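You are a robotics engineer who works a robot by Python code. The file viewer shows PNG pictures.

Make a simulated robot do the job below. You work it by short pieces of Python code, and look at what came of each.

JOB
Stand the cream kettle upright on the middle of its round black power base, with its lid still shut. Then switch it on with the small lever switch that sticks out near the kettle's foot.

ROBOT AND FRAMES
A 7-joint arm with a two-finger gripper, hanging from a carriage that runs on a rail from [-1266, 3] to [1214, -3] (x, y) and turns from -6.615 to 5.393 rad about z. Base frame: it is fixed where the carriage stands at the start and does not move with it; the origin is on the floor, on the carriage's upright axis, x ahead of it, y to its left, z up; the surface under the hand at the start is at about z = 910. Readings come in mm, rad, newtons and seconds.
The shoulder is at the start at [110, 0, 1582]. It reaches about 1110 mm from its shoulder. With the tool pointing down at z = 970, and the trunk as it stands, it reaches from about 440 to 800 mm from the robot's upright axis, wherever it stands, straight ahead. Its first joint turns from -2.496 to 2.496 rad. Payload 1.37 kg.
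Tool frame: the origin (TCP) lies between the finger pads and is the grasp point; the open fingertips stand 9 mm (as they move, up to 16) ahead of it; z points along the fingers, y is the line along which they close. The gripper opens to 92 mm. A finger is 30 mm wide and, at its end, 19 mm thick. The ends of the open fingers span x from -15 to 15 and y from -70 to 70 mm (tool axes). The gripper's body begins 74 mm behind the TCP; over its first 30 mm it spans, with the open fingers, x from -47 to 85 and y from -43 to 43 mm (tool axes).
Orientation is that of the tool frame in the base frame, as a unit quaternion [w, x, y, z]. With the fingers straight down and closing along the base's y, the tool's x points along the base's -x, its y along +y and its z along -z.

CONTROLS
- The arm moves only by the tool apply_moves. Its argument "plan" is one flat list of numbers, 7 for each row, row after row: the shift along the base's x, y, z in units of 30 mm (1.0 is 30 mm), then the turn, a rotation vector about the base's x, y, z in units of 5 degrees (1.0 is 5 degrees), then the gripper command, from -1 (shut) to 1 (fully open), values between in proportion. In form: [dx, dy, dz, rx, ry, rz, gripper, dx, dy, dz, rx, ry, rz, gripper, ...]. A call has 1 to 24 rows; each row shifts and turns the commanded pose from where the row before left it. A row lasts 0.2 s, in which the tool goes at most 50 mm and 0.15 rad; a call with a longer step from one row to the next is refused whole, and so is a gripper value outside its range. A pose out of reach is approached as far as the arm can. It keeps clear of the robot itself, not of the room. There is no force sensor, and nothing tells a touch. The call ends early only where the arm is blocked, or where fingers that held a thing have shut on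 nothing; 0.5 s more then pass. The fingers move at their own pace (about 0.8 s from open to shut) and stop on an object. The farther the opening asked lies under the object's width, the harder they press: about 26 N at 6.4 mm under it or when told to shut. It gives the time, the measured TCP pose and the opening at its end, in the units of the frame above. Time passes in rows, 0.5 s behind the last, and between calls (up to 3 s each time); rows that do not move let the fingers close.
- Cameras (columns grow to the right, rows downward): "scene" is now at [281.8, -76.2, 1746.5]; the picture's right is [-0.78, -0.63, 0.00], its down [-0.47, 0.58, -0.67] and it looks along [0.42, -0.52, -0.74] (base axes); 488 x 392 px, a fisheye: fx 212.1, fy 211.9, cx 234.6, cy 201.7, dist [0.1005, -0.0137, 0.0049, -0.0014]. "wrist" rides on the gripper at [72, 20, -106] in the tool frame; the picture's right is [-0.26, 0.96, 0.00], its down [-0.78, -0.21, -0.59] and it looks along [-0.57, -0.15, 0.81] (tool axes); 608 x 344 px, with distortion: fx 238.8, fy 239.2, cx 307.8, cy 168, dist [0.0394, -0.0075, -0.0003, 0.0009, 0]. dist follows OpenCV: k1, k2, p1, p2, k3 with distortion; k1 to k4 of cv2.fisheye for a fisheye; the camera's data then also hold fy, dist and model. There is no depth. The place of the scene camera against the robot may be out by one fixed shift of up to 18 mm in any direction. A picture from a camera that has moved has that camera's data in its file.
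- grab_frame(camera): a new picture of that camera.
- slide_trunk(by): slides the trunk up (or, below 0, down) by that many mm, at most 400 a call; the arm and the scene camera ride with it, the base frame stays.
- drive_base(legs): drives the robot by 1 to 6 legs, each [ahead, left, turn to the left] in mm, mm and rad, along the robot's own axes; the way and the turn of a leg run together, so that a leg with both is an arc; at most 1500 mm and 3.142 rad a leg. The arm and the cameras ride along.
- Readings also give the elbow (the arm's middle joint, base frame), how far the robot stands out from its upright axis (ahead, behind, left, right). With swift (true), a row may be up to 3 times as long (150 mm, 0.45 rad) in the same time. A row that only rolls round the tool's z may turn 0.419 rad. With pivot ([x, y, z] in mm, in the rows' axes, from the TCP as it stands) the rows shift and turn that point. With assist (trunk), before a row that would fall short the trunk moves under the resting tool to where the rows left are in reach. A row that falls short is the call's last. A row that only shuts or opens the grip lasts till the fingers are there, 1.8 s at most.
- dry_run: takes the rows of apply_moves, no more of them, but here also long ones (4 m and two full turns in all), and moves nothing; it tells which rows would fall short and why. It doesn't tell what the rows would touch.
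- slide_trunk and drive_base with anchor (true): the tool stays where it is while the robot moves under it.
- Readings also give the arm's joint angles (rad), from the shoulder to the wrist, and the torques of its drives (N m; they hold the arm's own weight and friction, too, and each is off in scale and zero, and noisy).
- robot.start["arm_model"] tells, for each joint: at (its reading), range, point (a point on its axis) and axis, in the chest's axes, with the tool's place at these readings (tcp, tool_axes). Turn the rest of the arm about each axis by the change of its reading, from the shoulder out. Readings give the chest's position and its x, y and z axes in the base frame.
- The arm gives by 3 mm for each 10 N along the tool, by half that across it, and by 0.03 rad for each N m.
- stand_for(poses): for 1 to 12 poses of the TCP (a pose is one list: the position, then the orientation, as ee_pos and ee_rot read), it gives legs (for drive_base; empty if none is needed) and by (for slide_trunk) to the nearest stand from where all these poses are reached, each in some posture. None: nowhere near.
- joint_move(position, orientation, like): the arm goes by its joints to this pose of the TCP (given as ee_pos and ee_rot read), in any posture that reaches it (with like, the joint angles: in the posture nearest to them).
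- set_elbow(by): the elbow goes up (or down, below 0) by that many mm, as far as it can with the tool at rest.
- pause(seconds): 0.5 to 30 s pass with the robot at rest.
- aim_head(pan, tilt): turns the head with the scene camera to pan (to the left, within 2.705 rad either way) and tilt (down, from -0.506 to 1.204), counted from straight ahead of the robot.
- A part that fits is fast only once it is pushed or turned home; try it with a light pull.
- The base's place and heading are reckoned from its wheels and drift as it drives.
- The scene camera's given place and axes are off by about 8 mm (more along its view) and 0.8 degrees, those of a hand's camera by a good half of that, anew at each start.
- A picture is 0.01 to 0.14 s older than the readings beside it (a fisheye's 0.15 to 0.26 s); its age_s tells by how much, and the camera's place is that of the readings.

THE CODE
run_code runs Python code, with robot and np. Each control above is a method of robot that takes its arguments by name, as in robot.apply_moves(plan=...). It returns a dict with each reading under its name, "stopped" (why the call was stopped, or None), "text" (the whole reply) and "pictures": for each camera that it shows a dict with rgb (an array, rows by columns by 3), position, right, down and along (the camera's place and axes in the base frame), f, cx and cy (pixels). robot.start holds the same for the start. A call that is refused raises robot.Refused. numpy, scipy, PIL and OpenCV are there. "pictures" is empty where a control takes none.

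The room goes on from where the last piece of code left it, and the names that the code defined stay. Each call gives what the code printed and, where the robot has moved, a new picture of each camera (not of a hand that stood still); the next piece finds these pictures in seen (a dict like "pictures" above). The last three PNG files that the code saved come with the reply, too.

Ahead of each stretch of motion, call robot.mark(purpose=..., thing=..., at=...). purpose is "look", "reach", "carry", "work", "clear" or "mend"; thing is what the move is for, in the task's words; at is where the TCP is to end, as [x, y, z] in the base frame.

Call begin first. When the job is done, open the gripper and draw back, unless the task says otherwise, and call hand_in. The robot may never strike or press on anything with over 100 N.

Request:
begin()

```text
The code runs in /workdir/runs/start0.
t: 0.0
ee_pos: [681.3, -415.7, 1258.9]
ee_rot: [0.0, 0.001, 1.0, 0.0]
opening: 92.1
joint angles: [1.025, 0.576, -0.264, 0.063, 0.086, -0.653, -0.471]
joint torques: [-1.02, 22.27, 2.9, 3.2, -0.04, -0.58, -0.28]
elbow: [481.3, -312.8, 1496.0]
trunk travel left (down, up): [-414.0, 167.0]
robot x, y, heading: [0.9, -1.9, 0.001]
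stands out: [749.0, 140.0, 106.0, 486.0]
chest position: [-0.3, 1.3, 1497.7]
chest axes: [[1.0, 0.0, 0.0], [0.0, 1.0, 0.0], [0.0, 0.0, 1.0]]
head pan, tilt: [-0.89, 0.834]
at 0 s; pictures: scene, wrist
```

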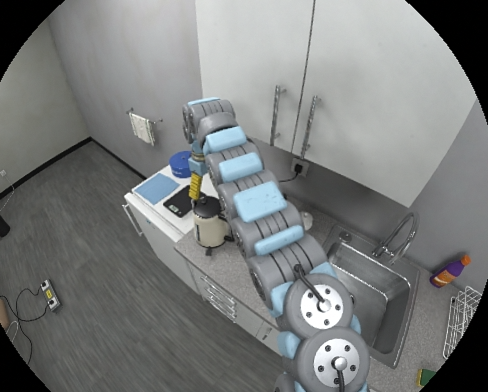

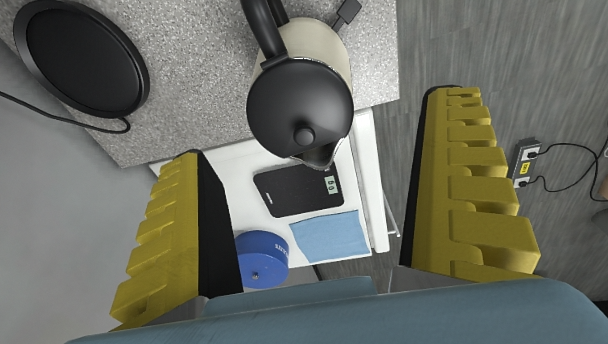

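```python
from PIL import Image
import cv2
print(robot.start['text'])
print(robot.start.keys())
print(robot.start['arm_model'])
P=robot.start['pictures']
for k,p in P.items():
    print(k,{a:b for a,b in p.items() if a!='rgb'})
def save(p,name,s=3,box=None):
    im=Image.fromarray(p['rgb'])
    if box: im=im.crop(box)
    im.resize((int(im.width*s),int(im.height*s)),Image.BICUBIC).save(name)
save(P['scene'],'s.png',3); save(P['wrist'],'w.png',3)
save(P['scene'],'s2.png',8,(160,160,330,280))
```

```text
t: 0.0
ee_pos: [681.3, -415.7, 1258.9]
ee_rot: [0.0, 0.001, 1.0, 0.0]
opening: 92.1
joint angles: [1.025, 0.576, -0.264, 0.063, 0.086, -0.653, -0.471]
joint torques: [-1.02, 22.27, 2.9, 3.2, -0.04, -0.58, -0.28]
elbow: [481.3, -312.8, 1496.0]
trunk travel left (down, up): [-414.0, 167.0]
robot x, y, heading: [0.9, -1.9, 0.001]
stands out: [749.0, 140.0, 106.0, 486.0]
chest position: [-0.3, 1.3, 1497.7]
chest axes: [[1.0, 0.0, 0.0], [0.0, 1.0, 0.0], [0.0, 0.0, 1.0]]
head pan, tilt: [-0.89, 0.834]
dict_keys(['stopped', 'text', 't', 'ee_pos', 'ee_rot', 'opening', 'joint angles', 'joint torques', 'elbow', 'trunk travel left (down, up)', 'robot x, y, heading', 'stands out', 'chest position', 'chest axes', 'head pan, tilt', 'pictures', 'arm_model'])
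{'at': [1.02468, 0.57596, -0.2632, 0.06318, 0.08482, -0.65275, -0.47089], 'range': [[-2.46091, 2.46091], [-0.41888, 0.64577], [-0.62832, 0.62832], [-0.29671, 0.64577], [-2.86234, 2.86234], [-0.68068, 0.68068], [-3.00197, 3.00197]], 'point': [[110.0, 0.0, 85.0], [161.6, -85.0, -84.9], [245.5, -188.9, -64.0], [479.9, -312.4, -2.0], [536.1, -341.0, 23.8], [681.8, -415.3, -25.3], [681.8, -415.3, -85.3]], 'axis': [[0.0, 0.0, -1.0], [-2.5637, -1.5581, 0.0], [0.1622, -0.2669, -1.9755], [-1.9242, -3.4927, 0.3139], [0.8249, -0.4205, 0.3777], [-1.3625, -2.6728, 0.0], [-0.0002, 0.0001, -1.0]], 'slides': [False, False, False, False, False, False, False], 'tcp': [681.8, -415.3, -238.3], 'tool_axes': [[-1.0, 0.0006, 0.0002], [0.0006, 1.0, 0.0001], [-0.0002, 0.0001, -1.0]]}
scene {'position': array([ 281.8,  -76.2, 1746.5]), 'right': array([-0.7766, -0.63  ,  0.    ]), 'down': array([-0.4665,  0.5752, -0.672 ]), 'along': array([ 0.4233, -0.5219, -0.7406]), 'f': 212.1, 'cx': 234.6, 'cy': 201.7, 'fy': 211.9, 'dist': array([ 0.1005, -0.0137,  0.0049, -0.0014]), 'model': 'fisheye', 'age_s': 0.241}
wrist {'position': array([ 608.4, -396.8, 1366.8]), 'right': array([2.618e-01, 9.651e-01, 1.000e-04]), 'down': array([ 0.7801, -0.2117,  0.5887]), 'along': array([ 0.5682, -0.1541, -0.8084]), 'f': 238.8, 'cx': 307.8, 'cy': 168.0, 'fy': 239.2, 'dist': array([ 0.0394, -0.0075, -0.0003,  0.0009,  0.    ]), 'model': 'radial', 'age_s': 0.099}
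at 0 s; pictures: s.png, w.png, s2.png
```

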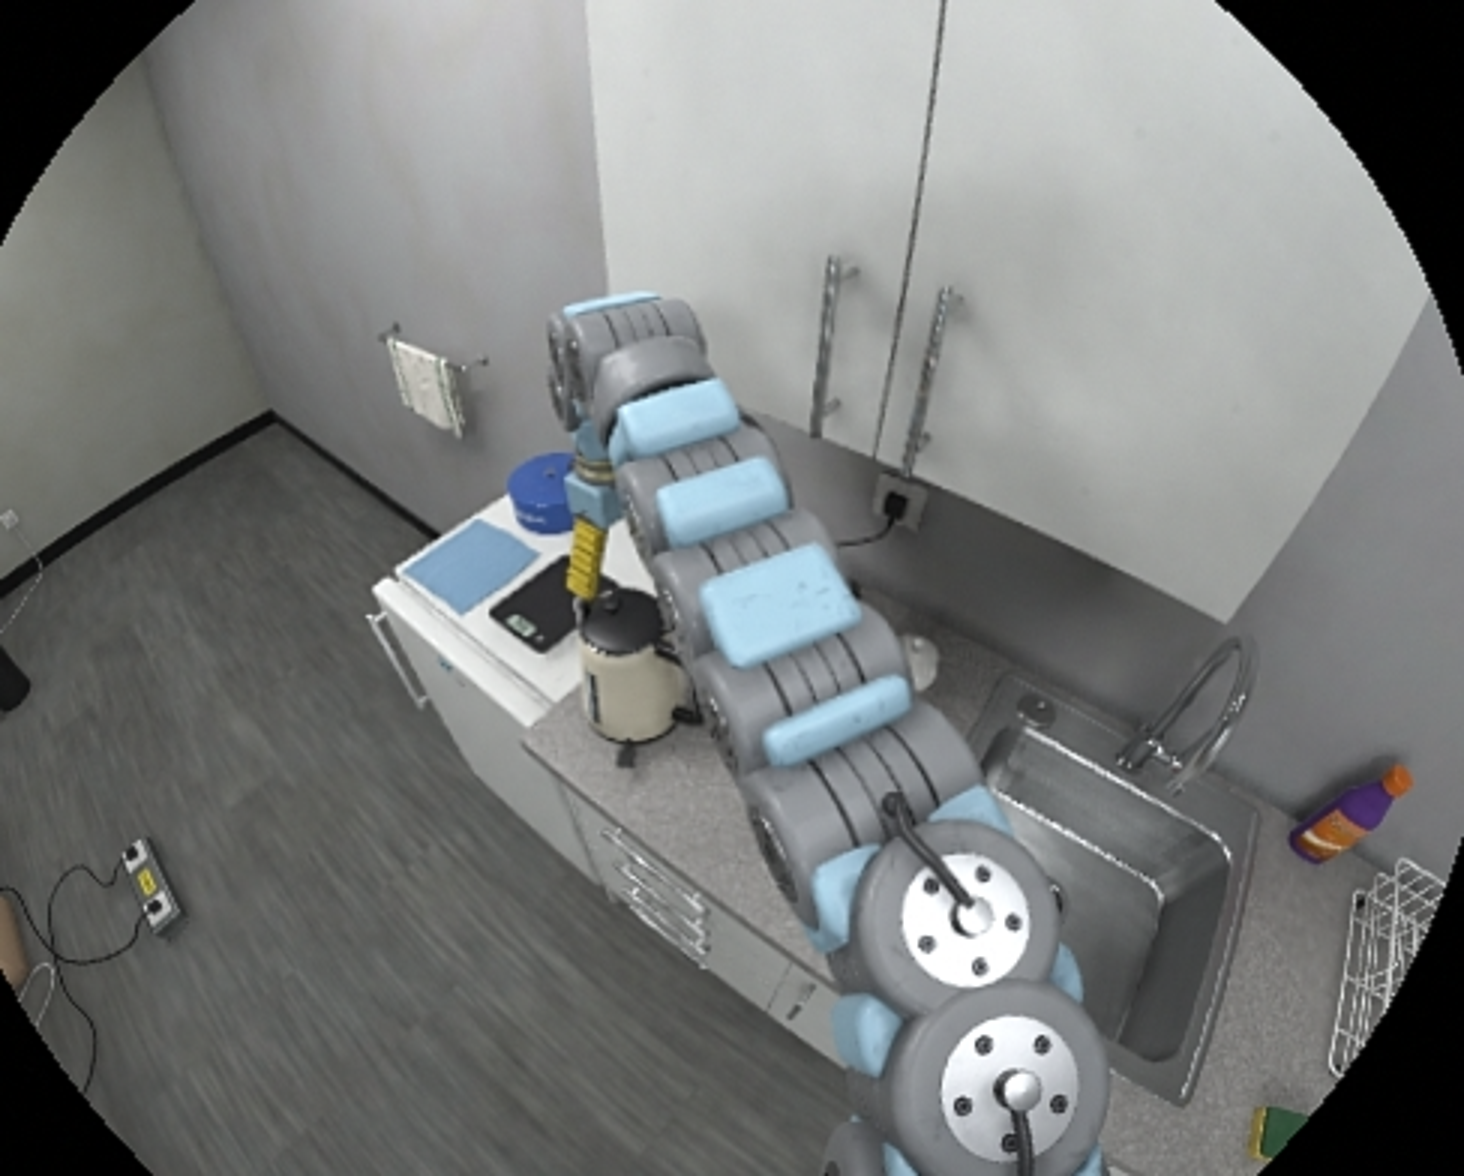

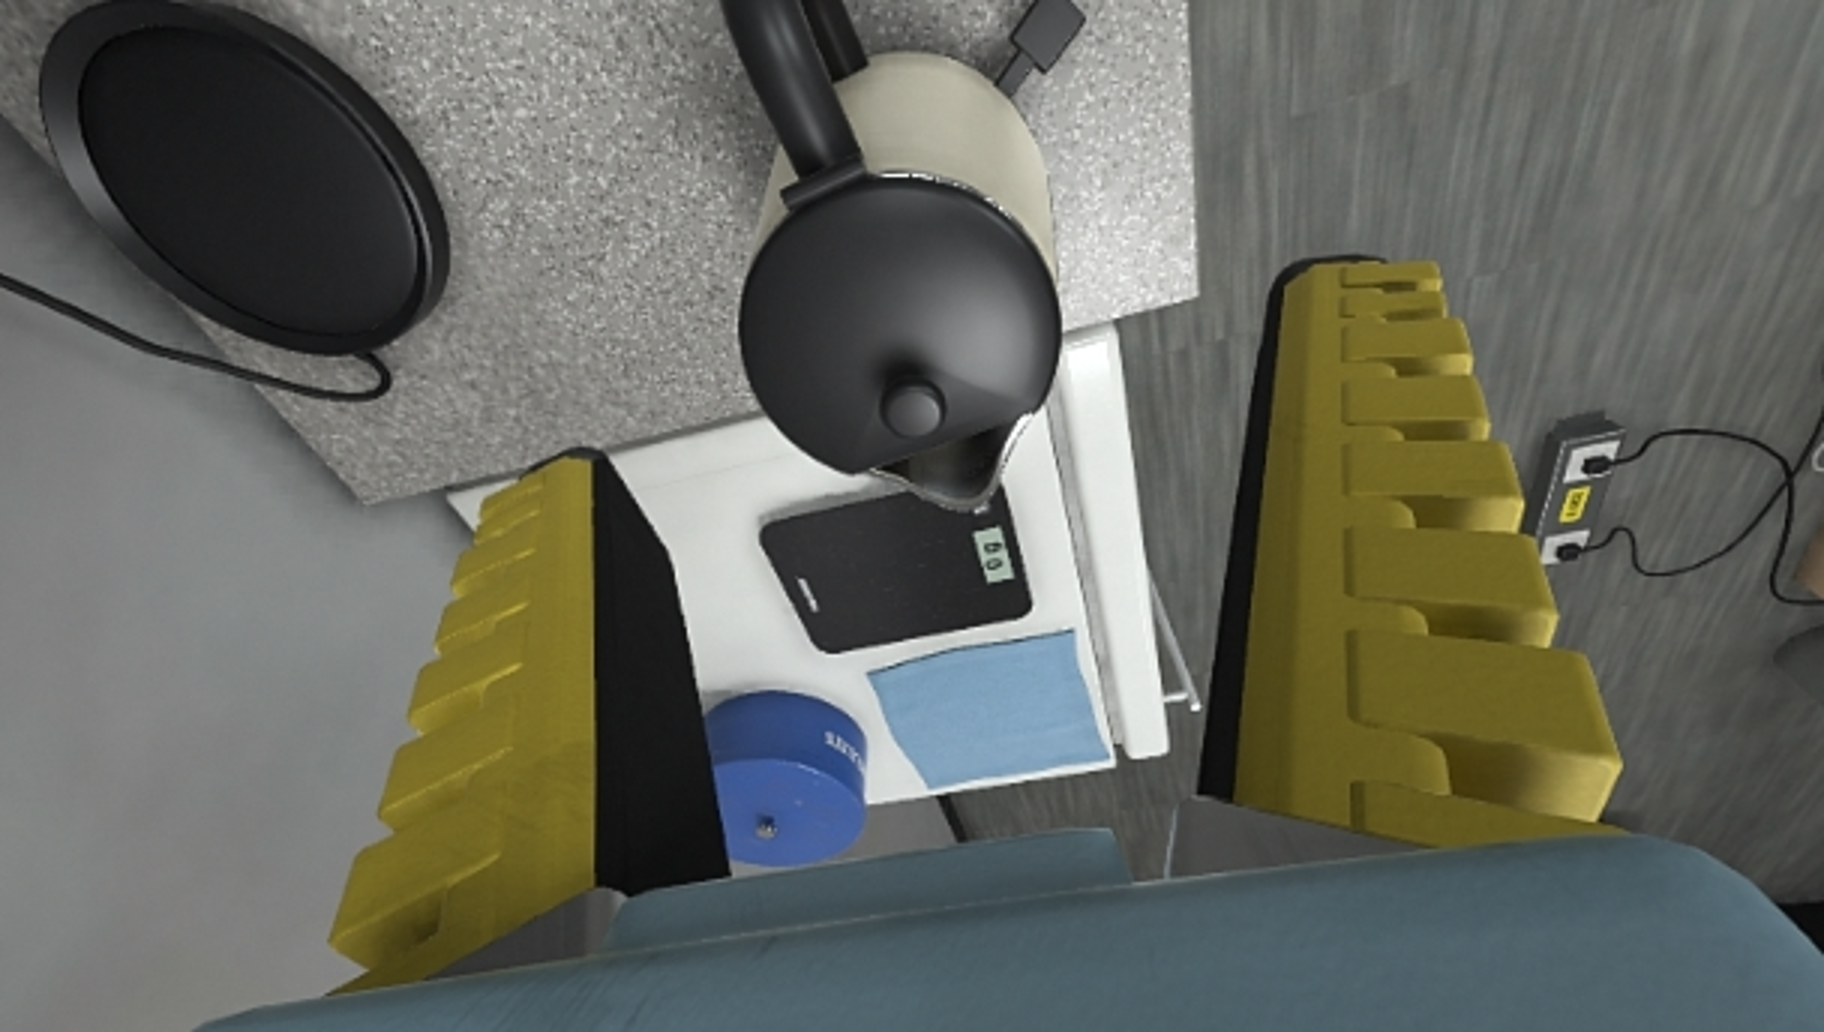

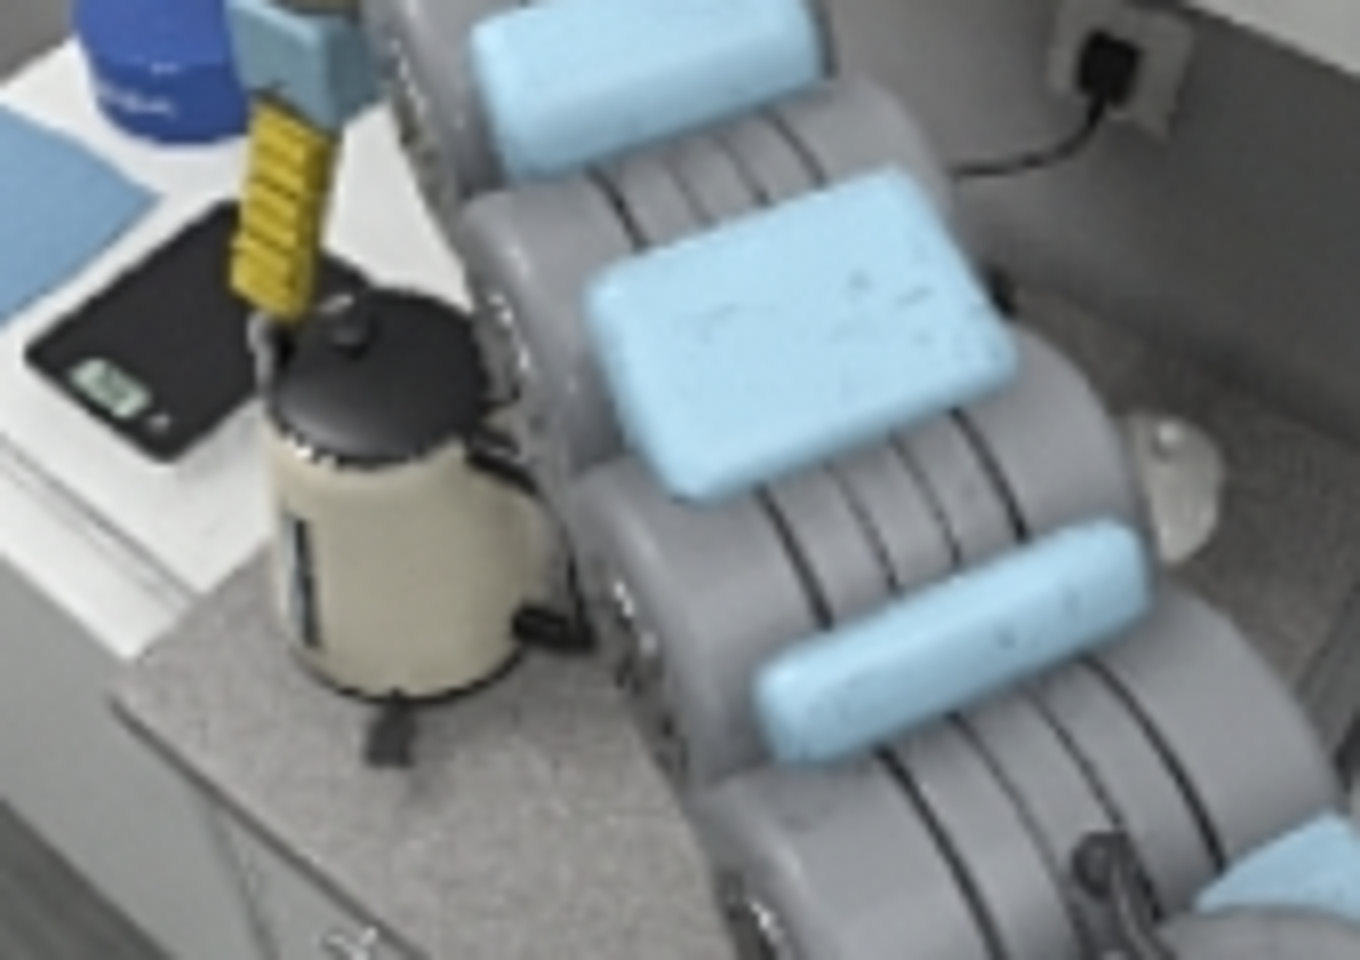

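```python
from scipy.spatial.transform import Rotation as R
from scipy.optimize import least_squares
np.set_printoptions(precision=3,suppress=True)
def K(p): return np.array([[p['f'],0,p['cx']],[0,p.get('fy',p['f']),p['cy']],[0,0,1.]])
def RC(p): return np.array([p['right'],p['down'],p['along']]).T
def ray(p,u,v):
    pt=np.array([[[u,v]]],float)
    if p['model']=='fisheye': n=cv2.fisheye.undistortPoints(pt,K(p),np.array(p['dist'],float))
    else: n=cv2.undistortPointsIter(pt,K(p),np.array(p['dist'],float),None,None,(3,100,1e-9))
    d=RC(p)@np.array([*n.ravel(),1]); return d/np.linalg.norm(d)
def proj(p,X):
    X=np.atleast_2d(X).astype(float); c=(X-p['position'])@RC(p)
    if p['model']=='fisheye': o,_=cv2.fisheye.projectPoints(c[None],np.zeros(3),np.zeros(3),K(p),np.array(p['dist'],float))
    else: o,_=cv2.projectPoints(c,np.zeros(3),np.zeros(3),K(p),np.array(p['dist'],float))
    return o.reshape(-1,2)
def hit(p,u,v,z,ax=2):
    d=ray(p,u,v); return p['position']+d*(z-p['position'][ax])/d[ax]
def tri(*obs):
    A=np.zeros((3,3));b=np.zeros(3)
    for p,u,v in obs:
        d=ray(p,u,v);M=np.eye(3)-np.outer(d,d);A+=M;b+=M@p['position']
    X=np.linalg.solve(A,b)
    return X,[round(float(np.linalg.norm(np.cross(X-p['position'],ray(p,u,v)))),1) for p,u,v in obs]
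S0,W0=P['scene'],P['wrist']
def z3(u,v): return ((u+.5)/3-.5,(v+.5)/3-.5)
def z8(u,v): return (160+(u+.5)/8-.5,160+(v+.5)/8-.5)
print('knob',tri((S0,*z8(347,315)),(W0,*z3(912,408))))
print('lever',tri((S0,*z8(389,745)),(W0,*z3(1048,32))))
print('counter corner',tri((S0,*z8(110,697)),(W0,*z3(1197,295))))
print('hinge',tri((S0,*z8(487,425)),(W0,*z3(822,182))))
print('scale corner',tri((S0,*z8(165,460)),(W0,*z3(1000,478))))
print('counter corner',hit(W0,*z3(1197,295),910),hit(S0,*z8(110,697),910))
print('wall corner',hit(W0,*z3(365,505),910))
for q in [(42,90),(200,0),(450,250),(340,355),(170,290)]: print('base',hit(W0,*z3(*q),925))
for q in [(740,325),(900,175),(1060,325),(840,470)]: print('lid',hit(W0,*z3(*q),1110))
save(W0,'w1.png',6,(220,0,400,180)); save(W0,'w2.png',7,(0,0,180,150))
```

```text
knob (array([ 722.123, -430.097, 1152.093]), [2.9, 2.9])
lever (array([ 646.228, -344.619,  938.579]), [0.8, 0.8])
counter corner (array([ 809.522, -271.974,  908.037]), [5.2, 5.2])
hinge (array([ 651.539, -444.119, 1111.495]), [0.6, 0.6])
scale corner (array([ 938.205, -423.526,  876.255]), [4.0, 4.0])
counter corner [ 814.04  -270.402  910.   ] [ 802.492 -272.423  910.   ]
wall corner [ 816.137 -902.012  910.   ]
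base [ 540.981 -855.322  925.   ]
base [ 529.776 -744.937  925.   ]
base [ 663.186 -705.479  925.   ]
base [ 703.385 -816.233  925.   ]
base [ 642.307 -882.988  925.   ]
lid [ 690.742 -490.51  1110.   ]
lid [ 656.928 -418.34  1110.   ]
lid [ 722.016 -375.141 1110.   ]
lid [ 761.583 -475.776 1110.   ]
at 0 s; pictures: w1.png, w2.png
```

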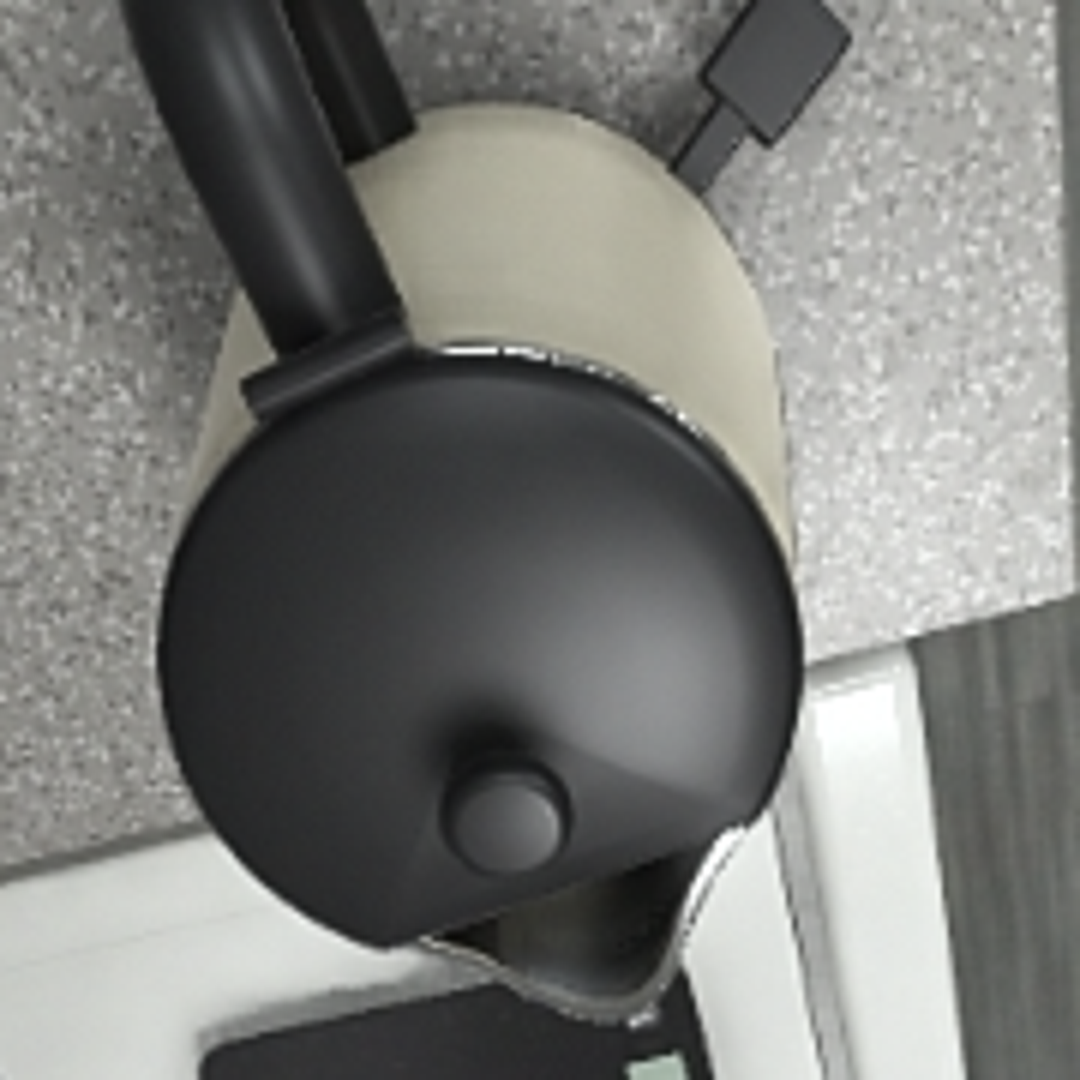

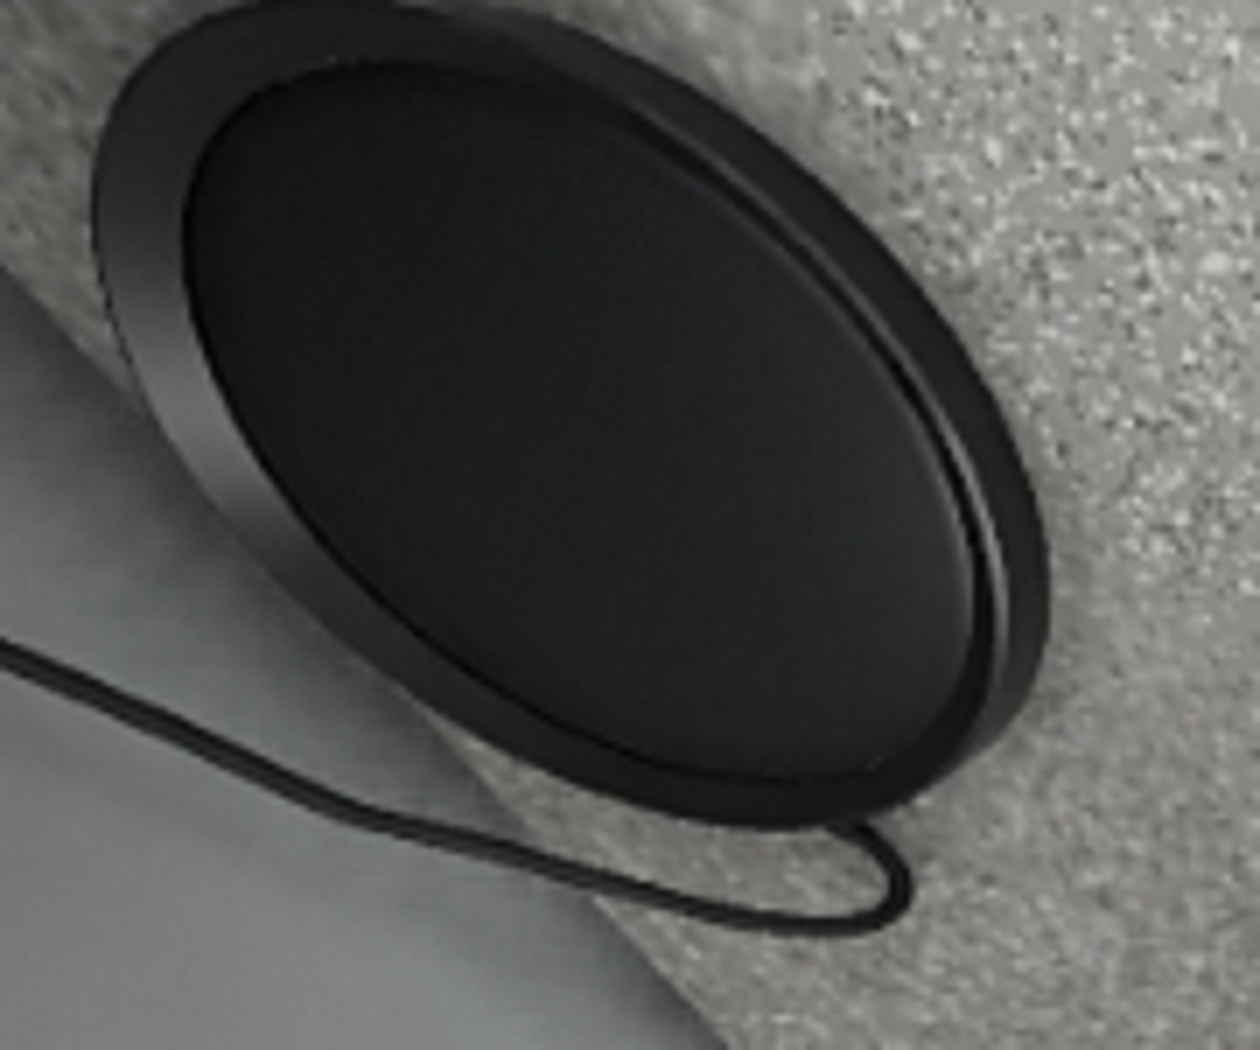

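```python
print('cup left edge',hit(S0,*z3(607,290),814,0),hit(S0,*z3(587,10),814,0))
for y in (-540,-560,-580,-600):
    print(y,hit(S0,*z3(1226,622),y,1),hit(S0,*z3(750,412),y,1),hit(S0,*z3(874,460),y,1),hit(S0,*z3(607,290),y,1))
print('socket',hit(S0,*z3(897,503),-900,1))
print('white thing',hit(S0,*z3(918,645),980),hit(S0,*z3(918,690),910))
print('sink corner',hit(S0,*z3(1005,670),910))
def circfit(P):
    P=np.array(P)[:,:2];A=np.c_[2*P,np.ones(len(P))];s=np.linalg.lstsq(A,(P**2).sum(1),rcond=None)[0]
    r=np.sqrt(s[2]+s[0]**2+s[1]**2);return s[:2],r,np.std(np.linalg.norm(P-s[:2],axis=1))
def zz(u,v,s,o=(0,0)): return (o[0]+(u+.5)/s-.5,o[1]+(v+.5)/s-.5)
inner=[(183,240),(220,125),(370,60),(520,80),(650,135),(800,260),(920,420),(978,600),(950,710),(880,770),(780,785),(600,745),(430,640),(300,510),(215,370)]
for z in (920,930,940): print(z,circfit([hit(W0,*zz(u,v,7),z) for u,v in inner]))
outer=[(93,200),(130,80),(230,10),(150,410),(270,570),(410,690),(600,795),(770,828)]
for z in (920,930,940): print(z,circfit([hit(W0,*zz(u,v,7),z) for u,v in outer]))
foot=[(600,37),(720,105),(850,210),(960,350),(1030,490),(1050,610)]
print(circfit([hit(W0,*zz(u,v,7),910) for u,v in foot]))
lid=[(158,650),(190,510),(270,420),(480,358),(620,390),(730,470),(803,650),(775,790),(200,810),(280,895),(370,945)]
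for z in (1100,1110,1120): print(z,circfit([hit(W0,*zz(u,v,6,(220,0)),z) for u,v in lid]))
lidS=[(272,400),(300,440),(370,465),(440,445),(480,405),(440,300),(400,288)]
for z in (1100,1110,1120): print(z,circfit([hit(S0,*z8(u,v),z) for u,v in lidS]))
footS=[(295,660),(335,693),(390,708),(450,700),(500,675),(522,650)]
print(circfit([hit(S0,*z8(u,v),910) for u,v in footS]))
```

```text
cup left edge [ 814.    -558.612 1491.093] [ 814.    -560.204 1780.293]
-540 [ 136.316 -540.    1432.138] [ 599.878 -540.    1417.295] [ 461.061 -540.    1421.779] [ 793.467 -540.    1500.947]
-560 [ 130.043 -560.    1418.582] [ 613.594 -560.    1403.099] [ 468.791 -560.    1407.776] [ 815.531 -560.    1490.358]
-580 [ 123.769 -580.    1405.026] [ 627.31  -580.    1388.903] [ 476.521 -580.    1393.773] [ 837.595 -580.    1479.769]
-600 [ 117.496 -600.    1391.47 ] [ 641.026 -600.    1374.708] [ 484.251 -600.    1379.771] [ 859.659 -600.    1469.181]
socket [ 544.931 -900.    1110.072]
white thing [ 405.595 -764.229  980.   ] [ 373.665 -741.042  910.   ]
sink corner [ 267.2   -874.814  910.   ]
920 (array([ 612.612, -794.262]), np.float64(82.28687437525299), np.float64(0.758242297978345))
930 (array([ 612.517, -785.366]), np.float64(80.44518067839824), np.float64(0.741271789966282))
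940 (array([ 612.423, -776.47 ]), np.float64(78.60348698155065), np.float64(0.7243012819542116))
920 (array([ 612.087, -801.192]), np.float64(94.18911868783539), np.float64(0.3580272239175534))
930 (array([ 612.004, -792.142]), np.float64(92.08103635373247), np.float64(0.35001408103663856))
940 (array([ 611.922, -783.091]), np.float64(89.9729540196249), np.float64(0.34200093815577465))
(array([ 612.178, -795.979]), np.float64(95.47881046282002), np.float64(0.2910219965416914))
1100 (array([ 720.181, -437.224]), np.float64(63.45484014434851), np.float64(0.3822321939518692))
1110 (array([ 715.991, -435.709]), np.float64(61.07647282259143), np.float64(0.3679056499507047))
1120 (array([ 711.801, -434.194]), np.float64(58.69810550084037), np.float64(0.353579105949522))
1100 (array([ 722.969, -442.992]), np.float64(57.74082873105739), np.float64(1.275143123277572))
1110 (array([ 716.145, -437.319]), np.float64(56.84769912965201), np.float64(1.2554193317342088))
1120 (array([ 709.321, -431.645]), np.float64(55.954569528237435), np.float64(1.2356955401908762))
(array([ 719.913, -437.021]), np.float64(79.2159173849532), np.float64(0.31453203126770907))
at 0 s; pictures: none, as the robot has not moved
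```

```python
w6=lambda u,v: zz(u,v,6,(220,0))
h1=hit(W0,*w6(250,398),1111);h2=hit(W0,*w6(405,330),1111)
print('hinge',h1,h2,np.degrees(np.arctan2(*(h2-h1)[1::-1])))
c0=np.array([716,-435.7,0]);hm=(h1+h2)/2
print(np.degrees(np.arctan2(*(hm-c0)[1::-1])))
sp=hit(W0,*w6(625,1020),1111);print('spout',sp,np.degrees(np.arctan2(*(sp-hm)[1::-1])))
a=np.radians(187.5);er=np.array([np.cos(a),np.sin(a),0]);et=np.array([-np.sin(a),np.cos(a),0])
def hplane(p,u,v,off=0):
    d=ray(p,u,v);t=(off+(c0-p['position'])@et)/(d@et);X=p['position']+t*d
    return np.array([(X-c0)@er,X[2]])
for q in [(470,455),(500,470),(535,490),(572,565),(580,610),(585,640),(550,630),(520,620)]: print(q,hplane(S0,*z8(*q),0),hplane(S0,*z8(*q),-12))
for q in [(280,355),(400,305),(210,210),(335,150),(125,10),(280,5)]:
    X=hit(W0,*w6(*q),1095);print('top',(X-c0)@er,(X-c0)@et)
for q in [(345,163),(415,130),(360,5)]:
    X=hit(W0,*w6(*q),965);print('bot',(X-c0)@er,(X-c0)@et)
for q in [(702,78),(768,143),(851,38),(720,100),(748,130),(672,165),(703,190)]:
    X=hit(W0,*w6(*q),939);d=X-c0;print('lever',X,np.hypot(*d[:2]),np.degrees(np.arctan2(d[1],d[0])))
fr=[robot.grab_frame(camera='scene')['pictures']['scene'] for i in range(6)]
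av=dict(fr[0]);av['rgb']=np.mean([f['rgb'] for f in fr],0).astype(np.uint8)
save(av,'s2.png',16,(185,190,250,262))
```

```text
hinge [ 653.708 -457.581 1111.   ] [ 650.598 -429.286 1111.   ] 96.2711642800376
-173.09375803606767
spout [ 796.266 -425.755 1111.   ] 6.993721129041941
(470, 455) [  53.564 1080.452] [  63.15 1099.8 ]
(500, 470) [  71.612 1080.461] [  80.673 1099.809]
(535, 490) [  92.233 1078.346] [ 100.696 1097.755]
(572, 565) [ 113.007 1029.101] [ 120.866 1049.941]
(580, 610) [117.397 990.5  ] [ 125.128 1012.46 ]
(585, 640) [120.273 963.07 ] [127.921 985.827]
(550, 630) [ 97.604 954.38 ] [105.911 977.39 ]
(520, 620) [ 77.661 948.18 ] [ 86.547 971.371]
top 66.44358041822348 9.382727570377805
top 65.48651369668252 -13.431933768571222
top 90.16298701148936 9.454624440313015
top 89.74831908817299 -13.521612460528681
top 118.14836825305166 7.916560963314417
top 109.66186137450799 -14.404075233599475
bot 80.81502303483119 4.174485032121743
bot 80.36699273709961 -14.224746153879158
bot 106.585648104288 -12.909179438028602
lever [ 644.631 -362.351  939.   ] 102.34131684728167 134.21613851996912
lever [ 662.452 -348.766  939.   ] 102.10274466381924 121.63133976006274
lever [ 646.487 -325.82   939.   ] 130.02195759752283 122.31849464599496
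lever [ 650.276 -358.865  939.   ] 101.11031798008298 130.54337608441102
lever [ 658.358 -353.185  939.   ] 100.65420455183298 124.93665779840765
lever [ 660.601 -373.185  939.   ] 83.52960478996056 131.546036934105
lever [ 668.111 -366.568  939.   ] 84.09852319217755 124.71087616643523
at 0 s; pictures: s2.png
```

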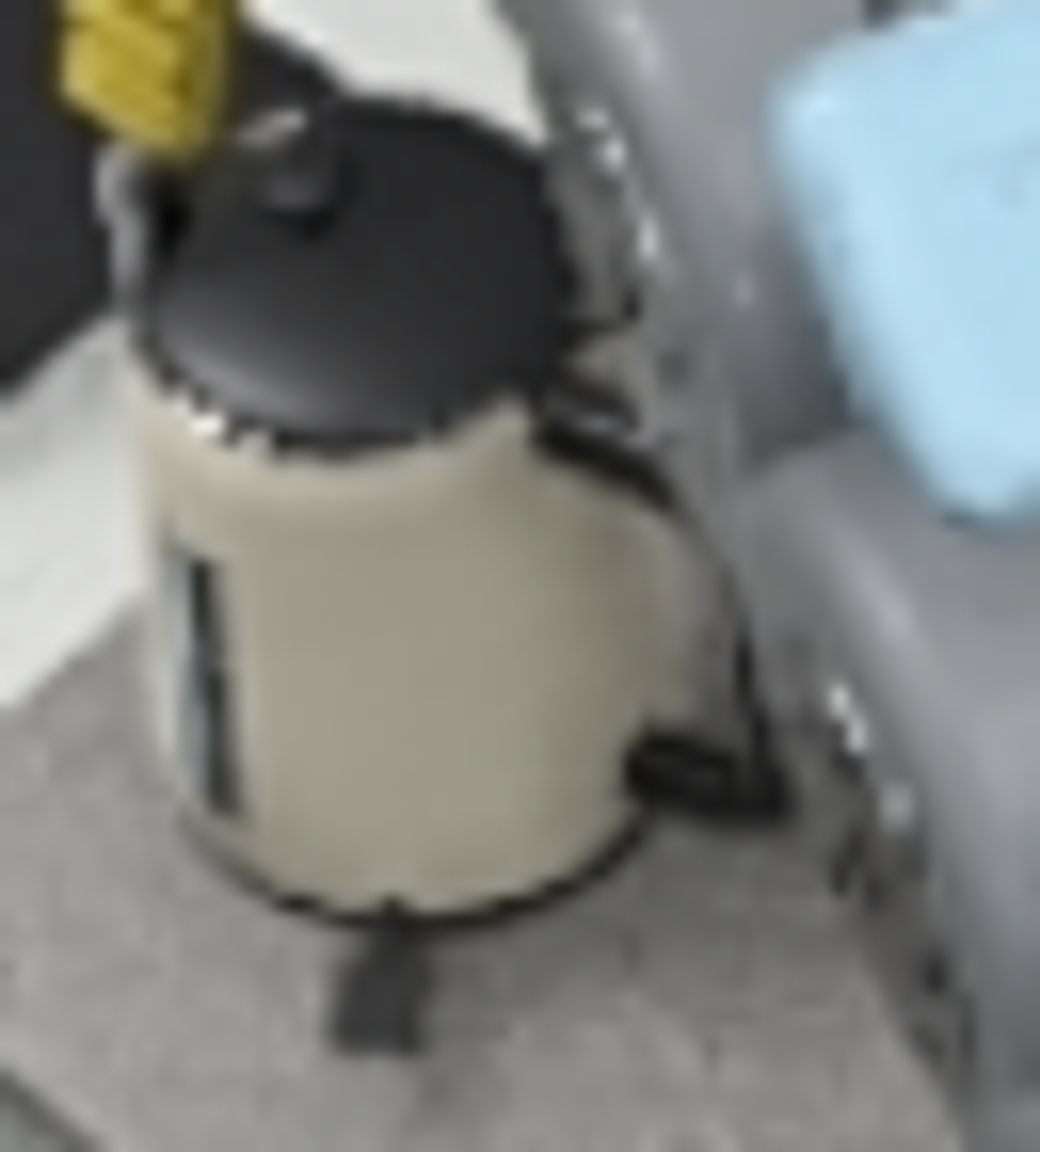

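```python
L=68.2
AM=robot.start['arm_model'];RG=np.array(AM['range']);q0=np.array(AM['at'])
def rot(ax,a): return R.from_rotvec(np.array(ax,float)*a).as_matrix()
def fk_raw(q):
    pts=[np.array([110,0,85.]),np.array([110,0,0.])];p=pts[-1].copy()
    M=rot([0,0,-1],q[0])
    def adv(l):
        nonlocal p
        p=p+M@np.array([0,0,-l]);pts.append(p)
    for i in range(3): M=M@rot([0,-1,0],q[1]);adv(L)
    for i in range(2): M=M@rot([-1,0,0],q[2]);adv(L)
    for i in range(4): M=M@rot([0,-1,0],q[3]);adv(L)
    M=M@rot([0,0,-1],q[4]);adv(60.8)
    for i in range(3): M=M@rot([0,-1,0],q[5]);adv(L if i<2 else 60)
    M=M@rot([0,0,-1],q[6]);adv(153)
    return np.array(pts),M
pts,M=fk_raw(q0);print(pts);print(M)
MT=M.T@np.array(AM['tool_axes']).T;print(MT)
def fk(q,ch=np.array([0,0,1497.7]),hd=0):
    pts,M=fk_raw(q);Z=rot([0,0,1],hd);return pts@Z.T+ch,Z@M@MT
def toolR(head,pitch,roll=0):
    h,p=np.radians([head,pitch]);z=np.array([np.cos(h)*np.cos(p),np.sin(h)*np.cos(p),-np.sin(p)])
    x=np.array([np.cos(h)*np.sin(p),np.sin(h)*np.sin(p),np.cos(p)])
    return np.array([x,np.cross(z,x),z]).T@rot([0,0,1],np.radians(roll))
def quat(M): q=R.from_matrix(M).as_quat();return [q[3],q[0],q[1],q[2]]
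def mat(q): return R.from_quat([q[1],q[2],q[3],q[0]]).as_matrix()
print(robot.stand_for(poses=[[632,-446,1088]+quat(toolR(7,25)),[552,-735,1100]+quat(toolR(-45,25)),[640,-682,955]+quat(toolR(-55,50))]))
```

```text
[[ 110.       0.      85.   ]
 [ 110.       0.       0.   ]
 [ 129.292  -31.742  -57.197]
 [ 161.651  -84.983  -84.937]
 [ 196.636 -142.546  -74.267]
 [ 245.579 -188.911  -63.966]
 [ 305.109 -220.884  -54.741]
 [ 364.171 -252.218  -41.282]
 [ 422.528 -282.788  -23.642]
 [ 479.948 -312.471   -1.891]
 [ 536.202 -341.149   23.884]
 [ 586.352 -366.715   46.861]
 [ 644.984 -396.614   28.986]
 [ 681.888 -415.441  -25.189]
 [ 681.888 -415.452  -85.189]
 [ 681.891 -415.481 -238.189]]
[[ 1.     0.001 -0.   ]
 [-0.001  1.     0.   ]
 [ 0.    -0.     1.   ]]
[[-1. -0. -0.]
 [-0.  1.  0.]
 [ 0.  0. -1.]]
{'stopped': None, 'text': 'legs: [[77.5, -0.2, 0.0]]\nby: -300.0', 'legs': [[77.5, -0.2, 0.0]], 'by': -300.0, 'pictures': {}}
at 0 s; pictures: scene, wrist
```

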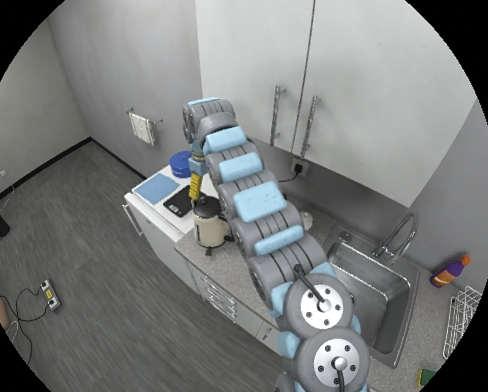

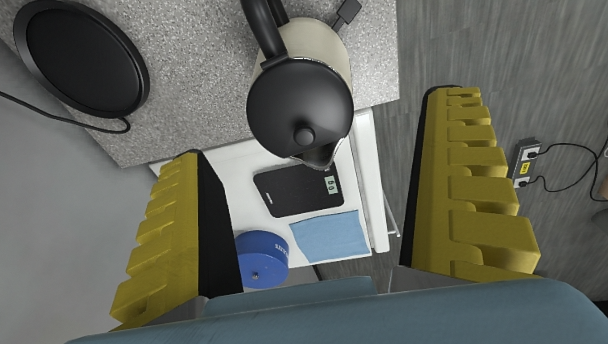

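```python
def boxd(P,lo,hi): return np.linalg.norm(np.maximum(0,np.maximum(np.array(lo)-P,P-np.array(hi))),axis=1)
def clear(pts):
    P=pts[:-1]
    return min(boxd(P,[125,-900,1400],[815,-560,2200]).min(),boxd(P,[390,-560,1420],[530,-520,1680]).min()),boxd(P,[-1500,-900,0],[815,-270,910]).min()
mid=RG.mean(1);half=(RG[:,1]-RG[:,0])/2
WQ=np.array([1,3,2,4,1,3,1.])
def ik(pos,M,qi,ch,hd=0,w=0.5,wm=0.5):
    def f(q):
        pts,Mq=fk(q,ch,hd)
        return np.r_[pts[-1]-pos,200*R.from_matrix(Mq@M.T).as_rotvec(),w*(q-qi)*WQ,wm*((q-mid)/half)**3]
    s=least_squares(f,np.clip(qi,RG[:,0]+1e-4,RG[:,1]-1e-4),bounds=(RG[:,0],RG[:,1]),max_nfev=60)
    return s.x,np.linalg.norm(s.fun[:6])
keys=[('pre',[560,-455,1140],toolR(7,30)),('pick',[632,-446,1088],toolR(7,30)),('lift',[632,-446,1140],toolR(7,30)),('place',[552,-735,1100],toolR(-45,30)),('press',[640,-682,945],toolR(-50,50))]
for bx in (0,100):
  for dz in (0,-150,-300):
    ch=np.array([bx,0,1497.7+dz]);q=np.array([1.2,.4,-.2,0,-1,-.3,-2.])
    print('stand',bx,dz)
    for n,p,M in keys:
        q,e=ik(np.array(p),M,q,ch,w=.2,wm=1);print(' ',n,q,round(e,1),np.round(clear(fk(q,ch)[0])))
```

```text
stand 0 0
  pre [ 1.945  0.646 -0.628 -0.241 -1.27   0.357 -2.179] 30.6 [111. 290.]
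  pick [ 1.785  0.626 -0.628 -0.257 -1.079  0.28  -2.308] 0.1 [152. 254.]
  lift [ 1.816  0.646 -0.628 -0.231 -1.206  0.304 -2.122] 16.7 [118. 299.]
  place [ 1.697  0.511 -0.396 -0.126 -1.559  0.03  -1.665] 0.0 [126. 267.]
  press [ 0.982  0.413 -0.052 -0.029 -0.171 -0.12  -3.002] 35.6 [231. 158.]
stand 0 -150
  pre [ 1.887  0.497 -0.628  0.184  0.362 -0.606 -3.002] 187.3 [ 60. 330.]
  pick [ 1.713  0.542 -0.628  0.071  0.175 -0.437 -3.002] 176.6 [139. 330.]
  lift [ 1.761  0.54  -0.628  0.125  0.276 -0.501 -3.002] 167.0 [103. 355.]
  place [ 1.982  0.565 -0.607 -0.049 -0.021 -0.122 -3.002] 11.4 [163. 265.]
  press [ 1.243  0.502 -0.223 -0.044 -0.123 -0.213 -3.002] 1.5 [232. 152.]
stand 0 -300
  pre [ 1.956  0.517 -0.628  0.271  0.551 -0.651 -3.002] 132.4 [113. 191.]
  pick [ 1.83   0.554 -0.628  0.19   0.425 -0.556 -3.002] 139.6 [150. 213.]
  lift [ 1.865  0.57  -0.628  0.21   0.495 -0.56  -3.002] 123.0 [135. 222.]
  place [ 1.998  0.632 -0.599  0.02   0.179 -0.236 -3.002] 14.1 [179. 257.]
  press [ 1.398  0.517 -0.328  0.061 -0.104 -0.369 -3.001] 0.0 [260. 152.]
stand 100 0
  pre [ 2.121  0.646 -0.628 -0.257 -1.353  0.425 -2.284] 46.6 [107. 277.]
  pick [ 1.914  0.646 -0.628 -0.297 -1.122  0.366 -2.418] 20.2 [125. 244.]
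  lift [ 1.986  0.646 -0.628 -0.25  -1.281  0.384 -2.226] 40.5 [103. 283.]
  place [ 2.068  0.527 -0.552 -0.146 -1.273  0.055 -1.956] 0.0 [124. 267.]
  press [ 1.42   0.439 -0.249 -0.085 -0.273 -0.1   -3.002] 7.9 [193. 152.]
stand 100 -150
  pre [ 2.077  0.466 -0.628  0.22   0.549 -0.681 -3.002] 208.3 [ 21. 312.]
  pick [ 1.896  0.481 -0.628  0.164  0.316 -0.61  -3.002] 211.1 [ 71. 320.]
  lift [ 1.922  0.462 -0.628  0.224  0.395 -0.667 -3.002] 193.7 [ 51. 310.]
  place [ 2.118  0.561 -0.628 -0.031 -0.02  -0.17  -3.002] 46.2 [147. 271.]
  press [ 1.832  0.49  -0.525 -0.042 -0.201 -0.221 -2.97 ] 0.0 [231. 152.]
stand 100 -300
  pre [ 2.162  0.514 -0.628  0.281  0.786 -0.681 -3.002] 141.5 [ 90. 189.]
  pick [ 1.971  0.488 -0.628  0.268  0.551 -0.681 -3.002] 154.3 [121. 174.]
  lift [ 1.976  0.5   -0.616  0.29   0.623 -0.681 -3.002] 132.7 [107. 181.]
  place [ 2.167  0.606 -0.628  0.071  0.164 -0.317 -3.002] 38.2 [156. 243.]
  press [ 1.922  0.519 -0.589  0.056 -0.104 -0.365 -3.002] 0.0 [259. 152.]
at 0 s; pictures: none, as the robot has not moved
```

```python
keys=[('pre',[575,-453,1130],toolR(7,30)),('pick',[632,-446,1088],toolR(7,30)),('lift',[632,-446,1135],toolR(7,30)),('place',[541,-748,1100],toolR(-33,30)),('press',[602,-677,945],toolR(-45,50))]
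for bx in (-150,-100,-50):
  for dz in (0,-100,-200):
    ch=np.array([bx,0,1497.7+dz]);q=np.array([1.4,.5,-.3,0,1.7,-.3,1.])
    print('stand',bx,dz)
    for n,p,M in keys:
        q,e=ik(np.array(p),M,q,ch,w=.2,wm=1);print(' ',n,q,round(e,1),np.round(clear(fk(q,ch)[0])))
```

```text
stand -150 0
  pre [ 1.77   0.441 -0.553 -0.032  0.821 -0.249  1.804] 0.0 [162. 297.]
  pick [ 1.353  0.387 -0.331  0.043  0.752 -0.282  1.848] 0.0 [204. 255.]
  lift [ 1.263  0.342 -0.292  0.154  0.585 -0.367  2.069] 0.0 [170. 302.]
  place [ 0.983  0.459  0.011 -0.029  0.998 -0.121  1.971] 41.6 [144. 274.]
  press [ 0.8    0.413  0.018 -0.022  0.199 -0.1    2.92 ] 92.4 [245. 172.]
stand -150 -100
  pre [ 1.822  0.39  -0.609  0.089  0.432 -0.359  2.175] 0.1 [173. 296.]
  pick [ 1.334  0.355 -0.351  0.169  0.503 -0.392  2.171] 0.0 [214. 255.]
  lift [ 1.252  0.36  -0.307  0.213  0.512 -0.437  2.27 ] 0.0 [176. 271.]
  place [ 0.993  0.506  0.012 -0.027  0.789 -0.167  2.201] 19.6 [154. 266.]
  press [ 0.796  0.459  0.02  -0.023  0.124 -0.151  2.993] 58.6 [256. 154.]
stand -150 -200
  pre [ 1.621  0.387 -0.528  0.21   0.376 -0.48   2.373] 0.0 [182. 212.]
  pick [ 1.279  0.387 -0.329  0.217  0.502 -0.456  2.352] 0.0 [220. 194.]
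  lift [ 1.265  0.413 -0.318  0.222  0.53  -0.473  2.422] 0.0 [180. 215.]
  place [ 0.999  0.555  0.013 -0.024  0.645 -0.215  2.372] 10.3 [164. 264.]
  press [ 0.777  0.508  0.035 -0.022  0.108 -0.211  3.002] 38.1 [263. 146.]
stand -100 0
  pre [ 1.811  0.603 -0.628 -0.185  1.765 -0.24   1.165] 0.1 [143. 297.]
  pick [ 1.643  0.471 -0.489 -0.09   1.135 -0.216  1.509] 0.0 [184. 255.]
  lift [ 1.768  0.44  -0.562 -0.028  0.795 -0.247  1.839] 0.0 [161. 302.]
  place [ 1.05   0.457  0.014 -0.028  1.045 -0.154  1.895] 19.1 [139. 270.]
  press [ 0.853  0.413  0.011 -0.025  0.189 -0.111  2.903] 63.8 [239. 165.]
stand -100 -100
  pre [ 1.422  0.261 -0.395  0.335  0.356 -0.567  2.206] 0.0 [184. 223.]
  pick [ 1.279  0.288 -0.302  0.278  0.476 -0.484  2.198] 0.0 [220. 218.]
  lift [ 1.282  0.306 -0.314  0.292  0.462 -0.509  2.276] 0.0 [181. 238.]
  place [ 1.003  0.479  0.056  0.021  0.78  -0.232  2.216] 0.0 [154. 267.]
  press [ 0.857  0.458  0.008 -0.018  0.111 -0.178  2.984] 30.5 [245. 152.]
stand -100 -200
  pre [ 1.371  0.323 -0.353  0.353  0.467 -0.604  2.409] 0.0 [184. 159.]
  pick [ 1.301  0.333 -0.333  0.298  0.455 -0.53   2.358] 0.0 [225. 161.]
  lift [ 1.328  0.363 -0.352  0.293  0.463 -0.541  2.428] 0.0 [183. 183.]
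  place [ 0.909  0.491  0.125  0.084  0.645 -0.315  2.432] 0.0 [174. 267.]
  press [ 0.845  0.51   0.018 -0.015  0.094 -0.247  3.001] 11.1 [247. 150.]
stand -50 0
  pre [ 1.819  0.646 -0.628 -0.24   1.967 -0.303  0.973] 11.9 [130. 291.]
  pick [ 1.83   0.512 -0.589 -0.139  1.398 -0.213  1.298] 0.0 [177. 255.]
  lift [ 1.752  0.632 -0.628 -0.212  1.923 -0.25   1.08 ] 0.1 [133. 302.]
  place [ 1.125  0.457  0.016 -0.027  1.084 -0.191  1.821] 0.1 [133. 267.]
  press [ 0.914  0.409  0.004 -0.019  0.204 -0.13   2.856] 37.4 [230. 160.]
stand -50 -100
  pre [ 1.407  0.232 -0.352  0.394  0.429 -0.625  2.215] 0.0 [184. 203.]
  pick [ 1.267  0.249 -0.263  0.346  0.524 -0.545  2.211] 0.0 [225. 192.]
  lift [ 1.237  0.27  -0.242  0.362  0.561 -0.569  2.309] 0.0 [183. 210.]
  place [ 1.081  0.404  0.051  0.143  0.685 -0.311  2.392] 0.0 [172. 267.]
  press [ 0.919  0.46   0.004 -0.015  0.155 -0.206  2.909] 5.1 [233. 152.]
stand -50 -200
  pre [ 1.371  0.297 -0.309  0.405  0.562 -0.656  2.438] 0.1 [184. 140.]
  pick [ 1.292  0.296 -0.3    0.364  0.499 -0.592  2.371] 0.0 [225. 139.]
  lift [ 1.338  0.325 -0.34   0.358  0.474 -0.605  2.432] 0.0 [183. 160.]
  place [ 1.1    0.434  0.041  0.18   0.591 -0.376  2.55 ] 0.0 [180. 221.]
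  press [ 0.544  0.489  0.261  0.019  0.282 -0.297  2.78 ] 0.0 [247. 152.]
at 0 s; pictures: none, as the robot has not moved
```

```python
T0=np.array(robot.start['ee_pos']);M0=mat(robot.start['ee_rot'])
for q in [(585,449),(603,455),(667,550),(700,710),(730,875),(597,885),(594,600),(594,470)]:
    X=hit(W0,*z3(*q),T0[1]-46,1);print(q,M0.T@(X-T0))
save(W0,'w1.png',6,(100,135,270,335))
```

```text
(585, 449) [ 30.605 -46.061 -14.218]
(603, 455) [ 27.51  -46.055 -11.154]
(667, 550) [  6.57  -46.013 -10.217]
(700, 710) [-16.463 -45.967 -27.071]
(730, 875) [-38.707 -45.923 -44.615]
(597, 885) [ -6.762 -45.987 -61.341]
(594, 600) [ 15.5   -46.031 -31.846]
(594, 470) [ 27.335 -46.055 -15.203]
at 0 s; pictures: w1.png
```

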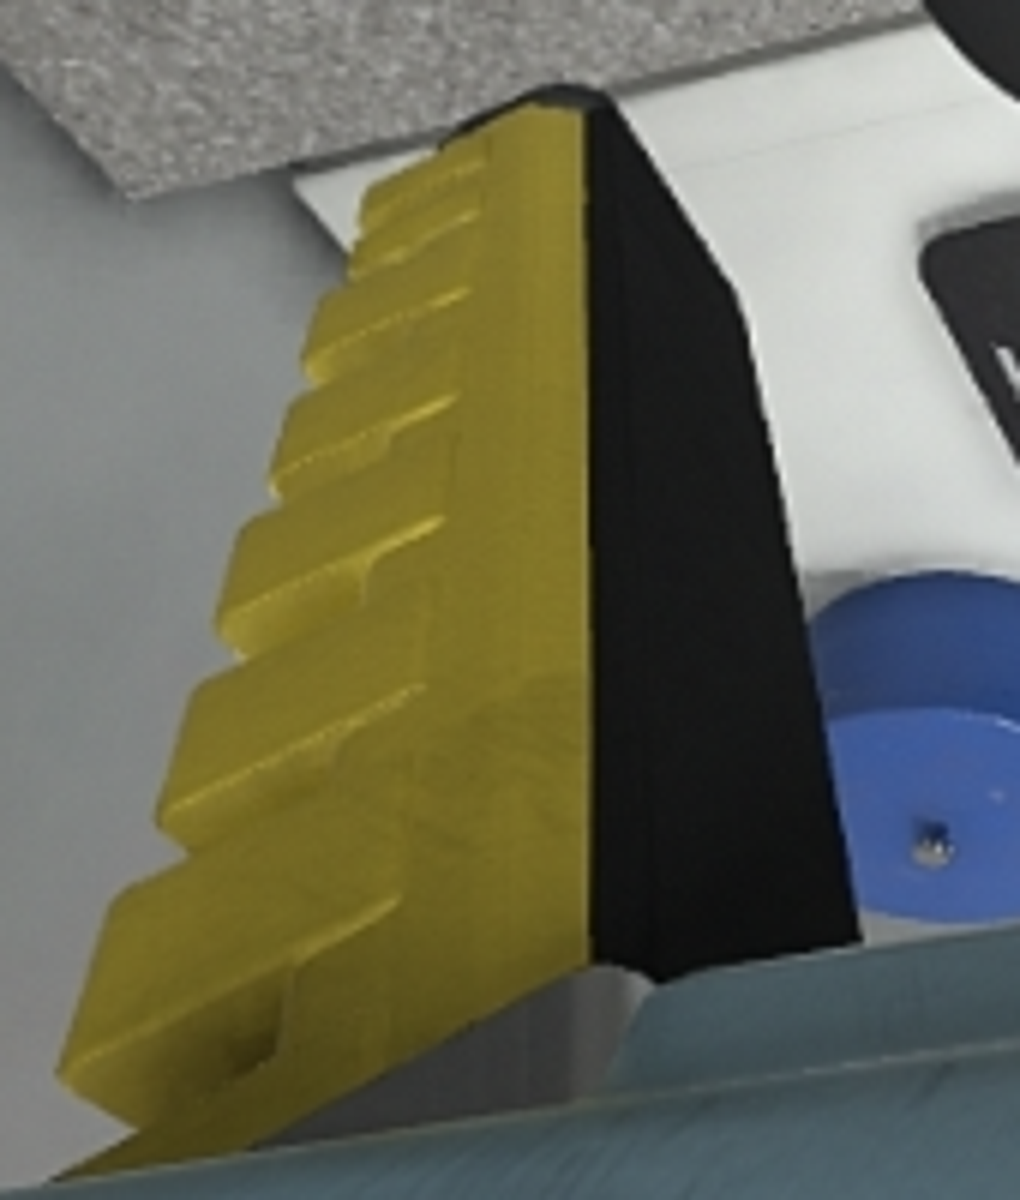

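```python
for q,x in [((585,449),15),((603,455),15),((667,550),-15),((700,710),-15),((730,875),-15),((597,885),15),((594,600),15),((594,470),15),((1275,280),15),((1240,520),15),((1200,795),15),((1290,285),15),((1238,800),15),((1200,795),-15)]:
    X=hit(W0,*z3(*q),T0[0]-x,0);print(q,M0.T@(X-T0))
```

```text
(585, 449) [ 14.86  -70.169  20.626]
(603, 455) [ 14.872 -64.086  15.762]
(667, 550) [-15.134 -67.194  21.729]
(700, 710) [-15.09  -44.973 -28.312]
(730, 875) [-15.064 -32.226 -58.016]
(597, 885) [ 14.943 -28.355 -74.021]
(594, 600) [ 14.907 -46.7   -31.06 ]
(594, 470) [ 14.872 -63.767  10.131]
(1275, 280) [15.134 67.065 18.629]
(1240, 520) [ 15.081  40.67  -41.936]
(1200, 795) [ 15.053  26.439 -74.014]
(1290, 285) [15.136 68.206 15.157]
(1238, 800) [ 15.058  29.117 -74.851]
(1200, 795) [-14.939  30.421 -56.457]
at 0 s; pictures: none, as the robot has not moved
```

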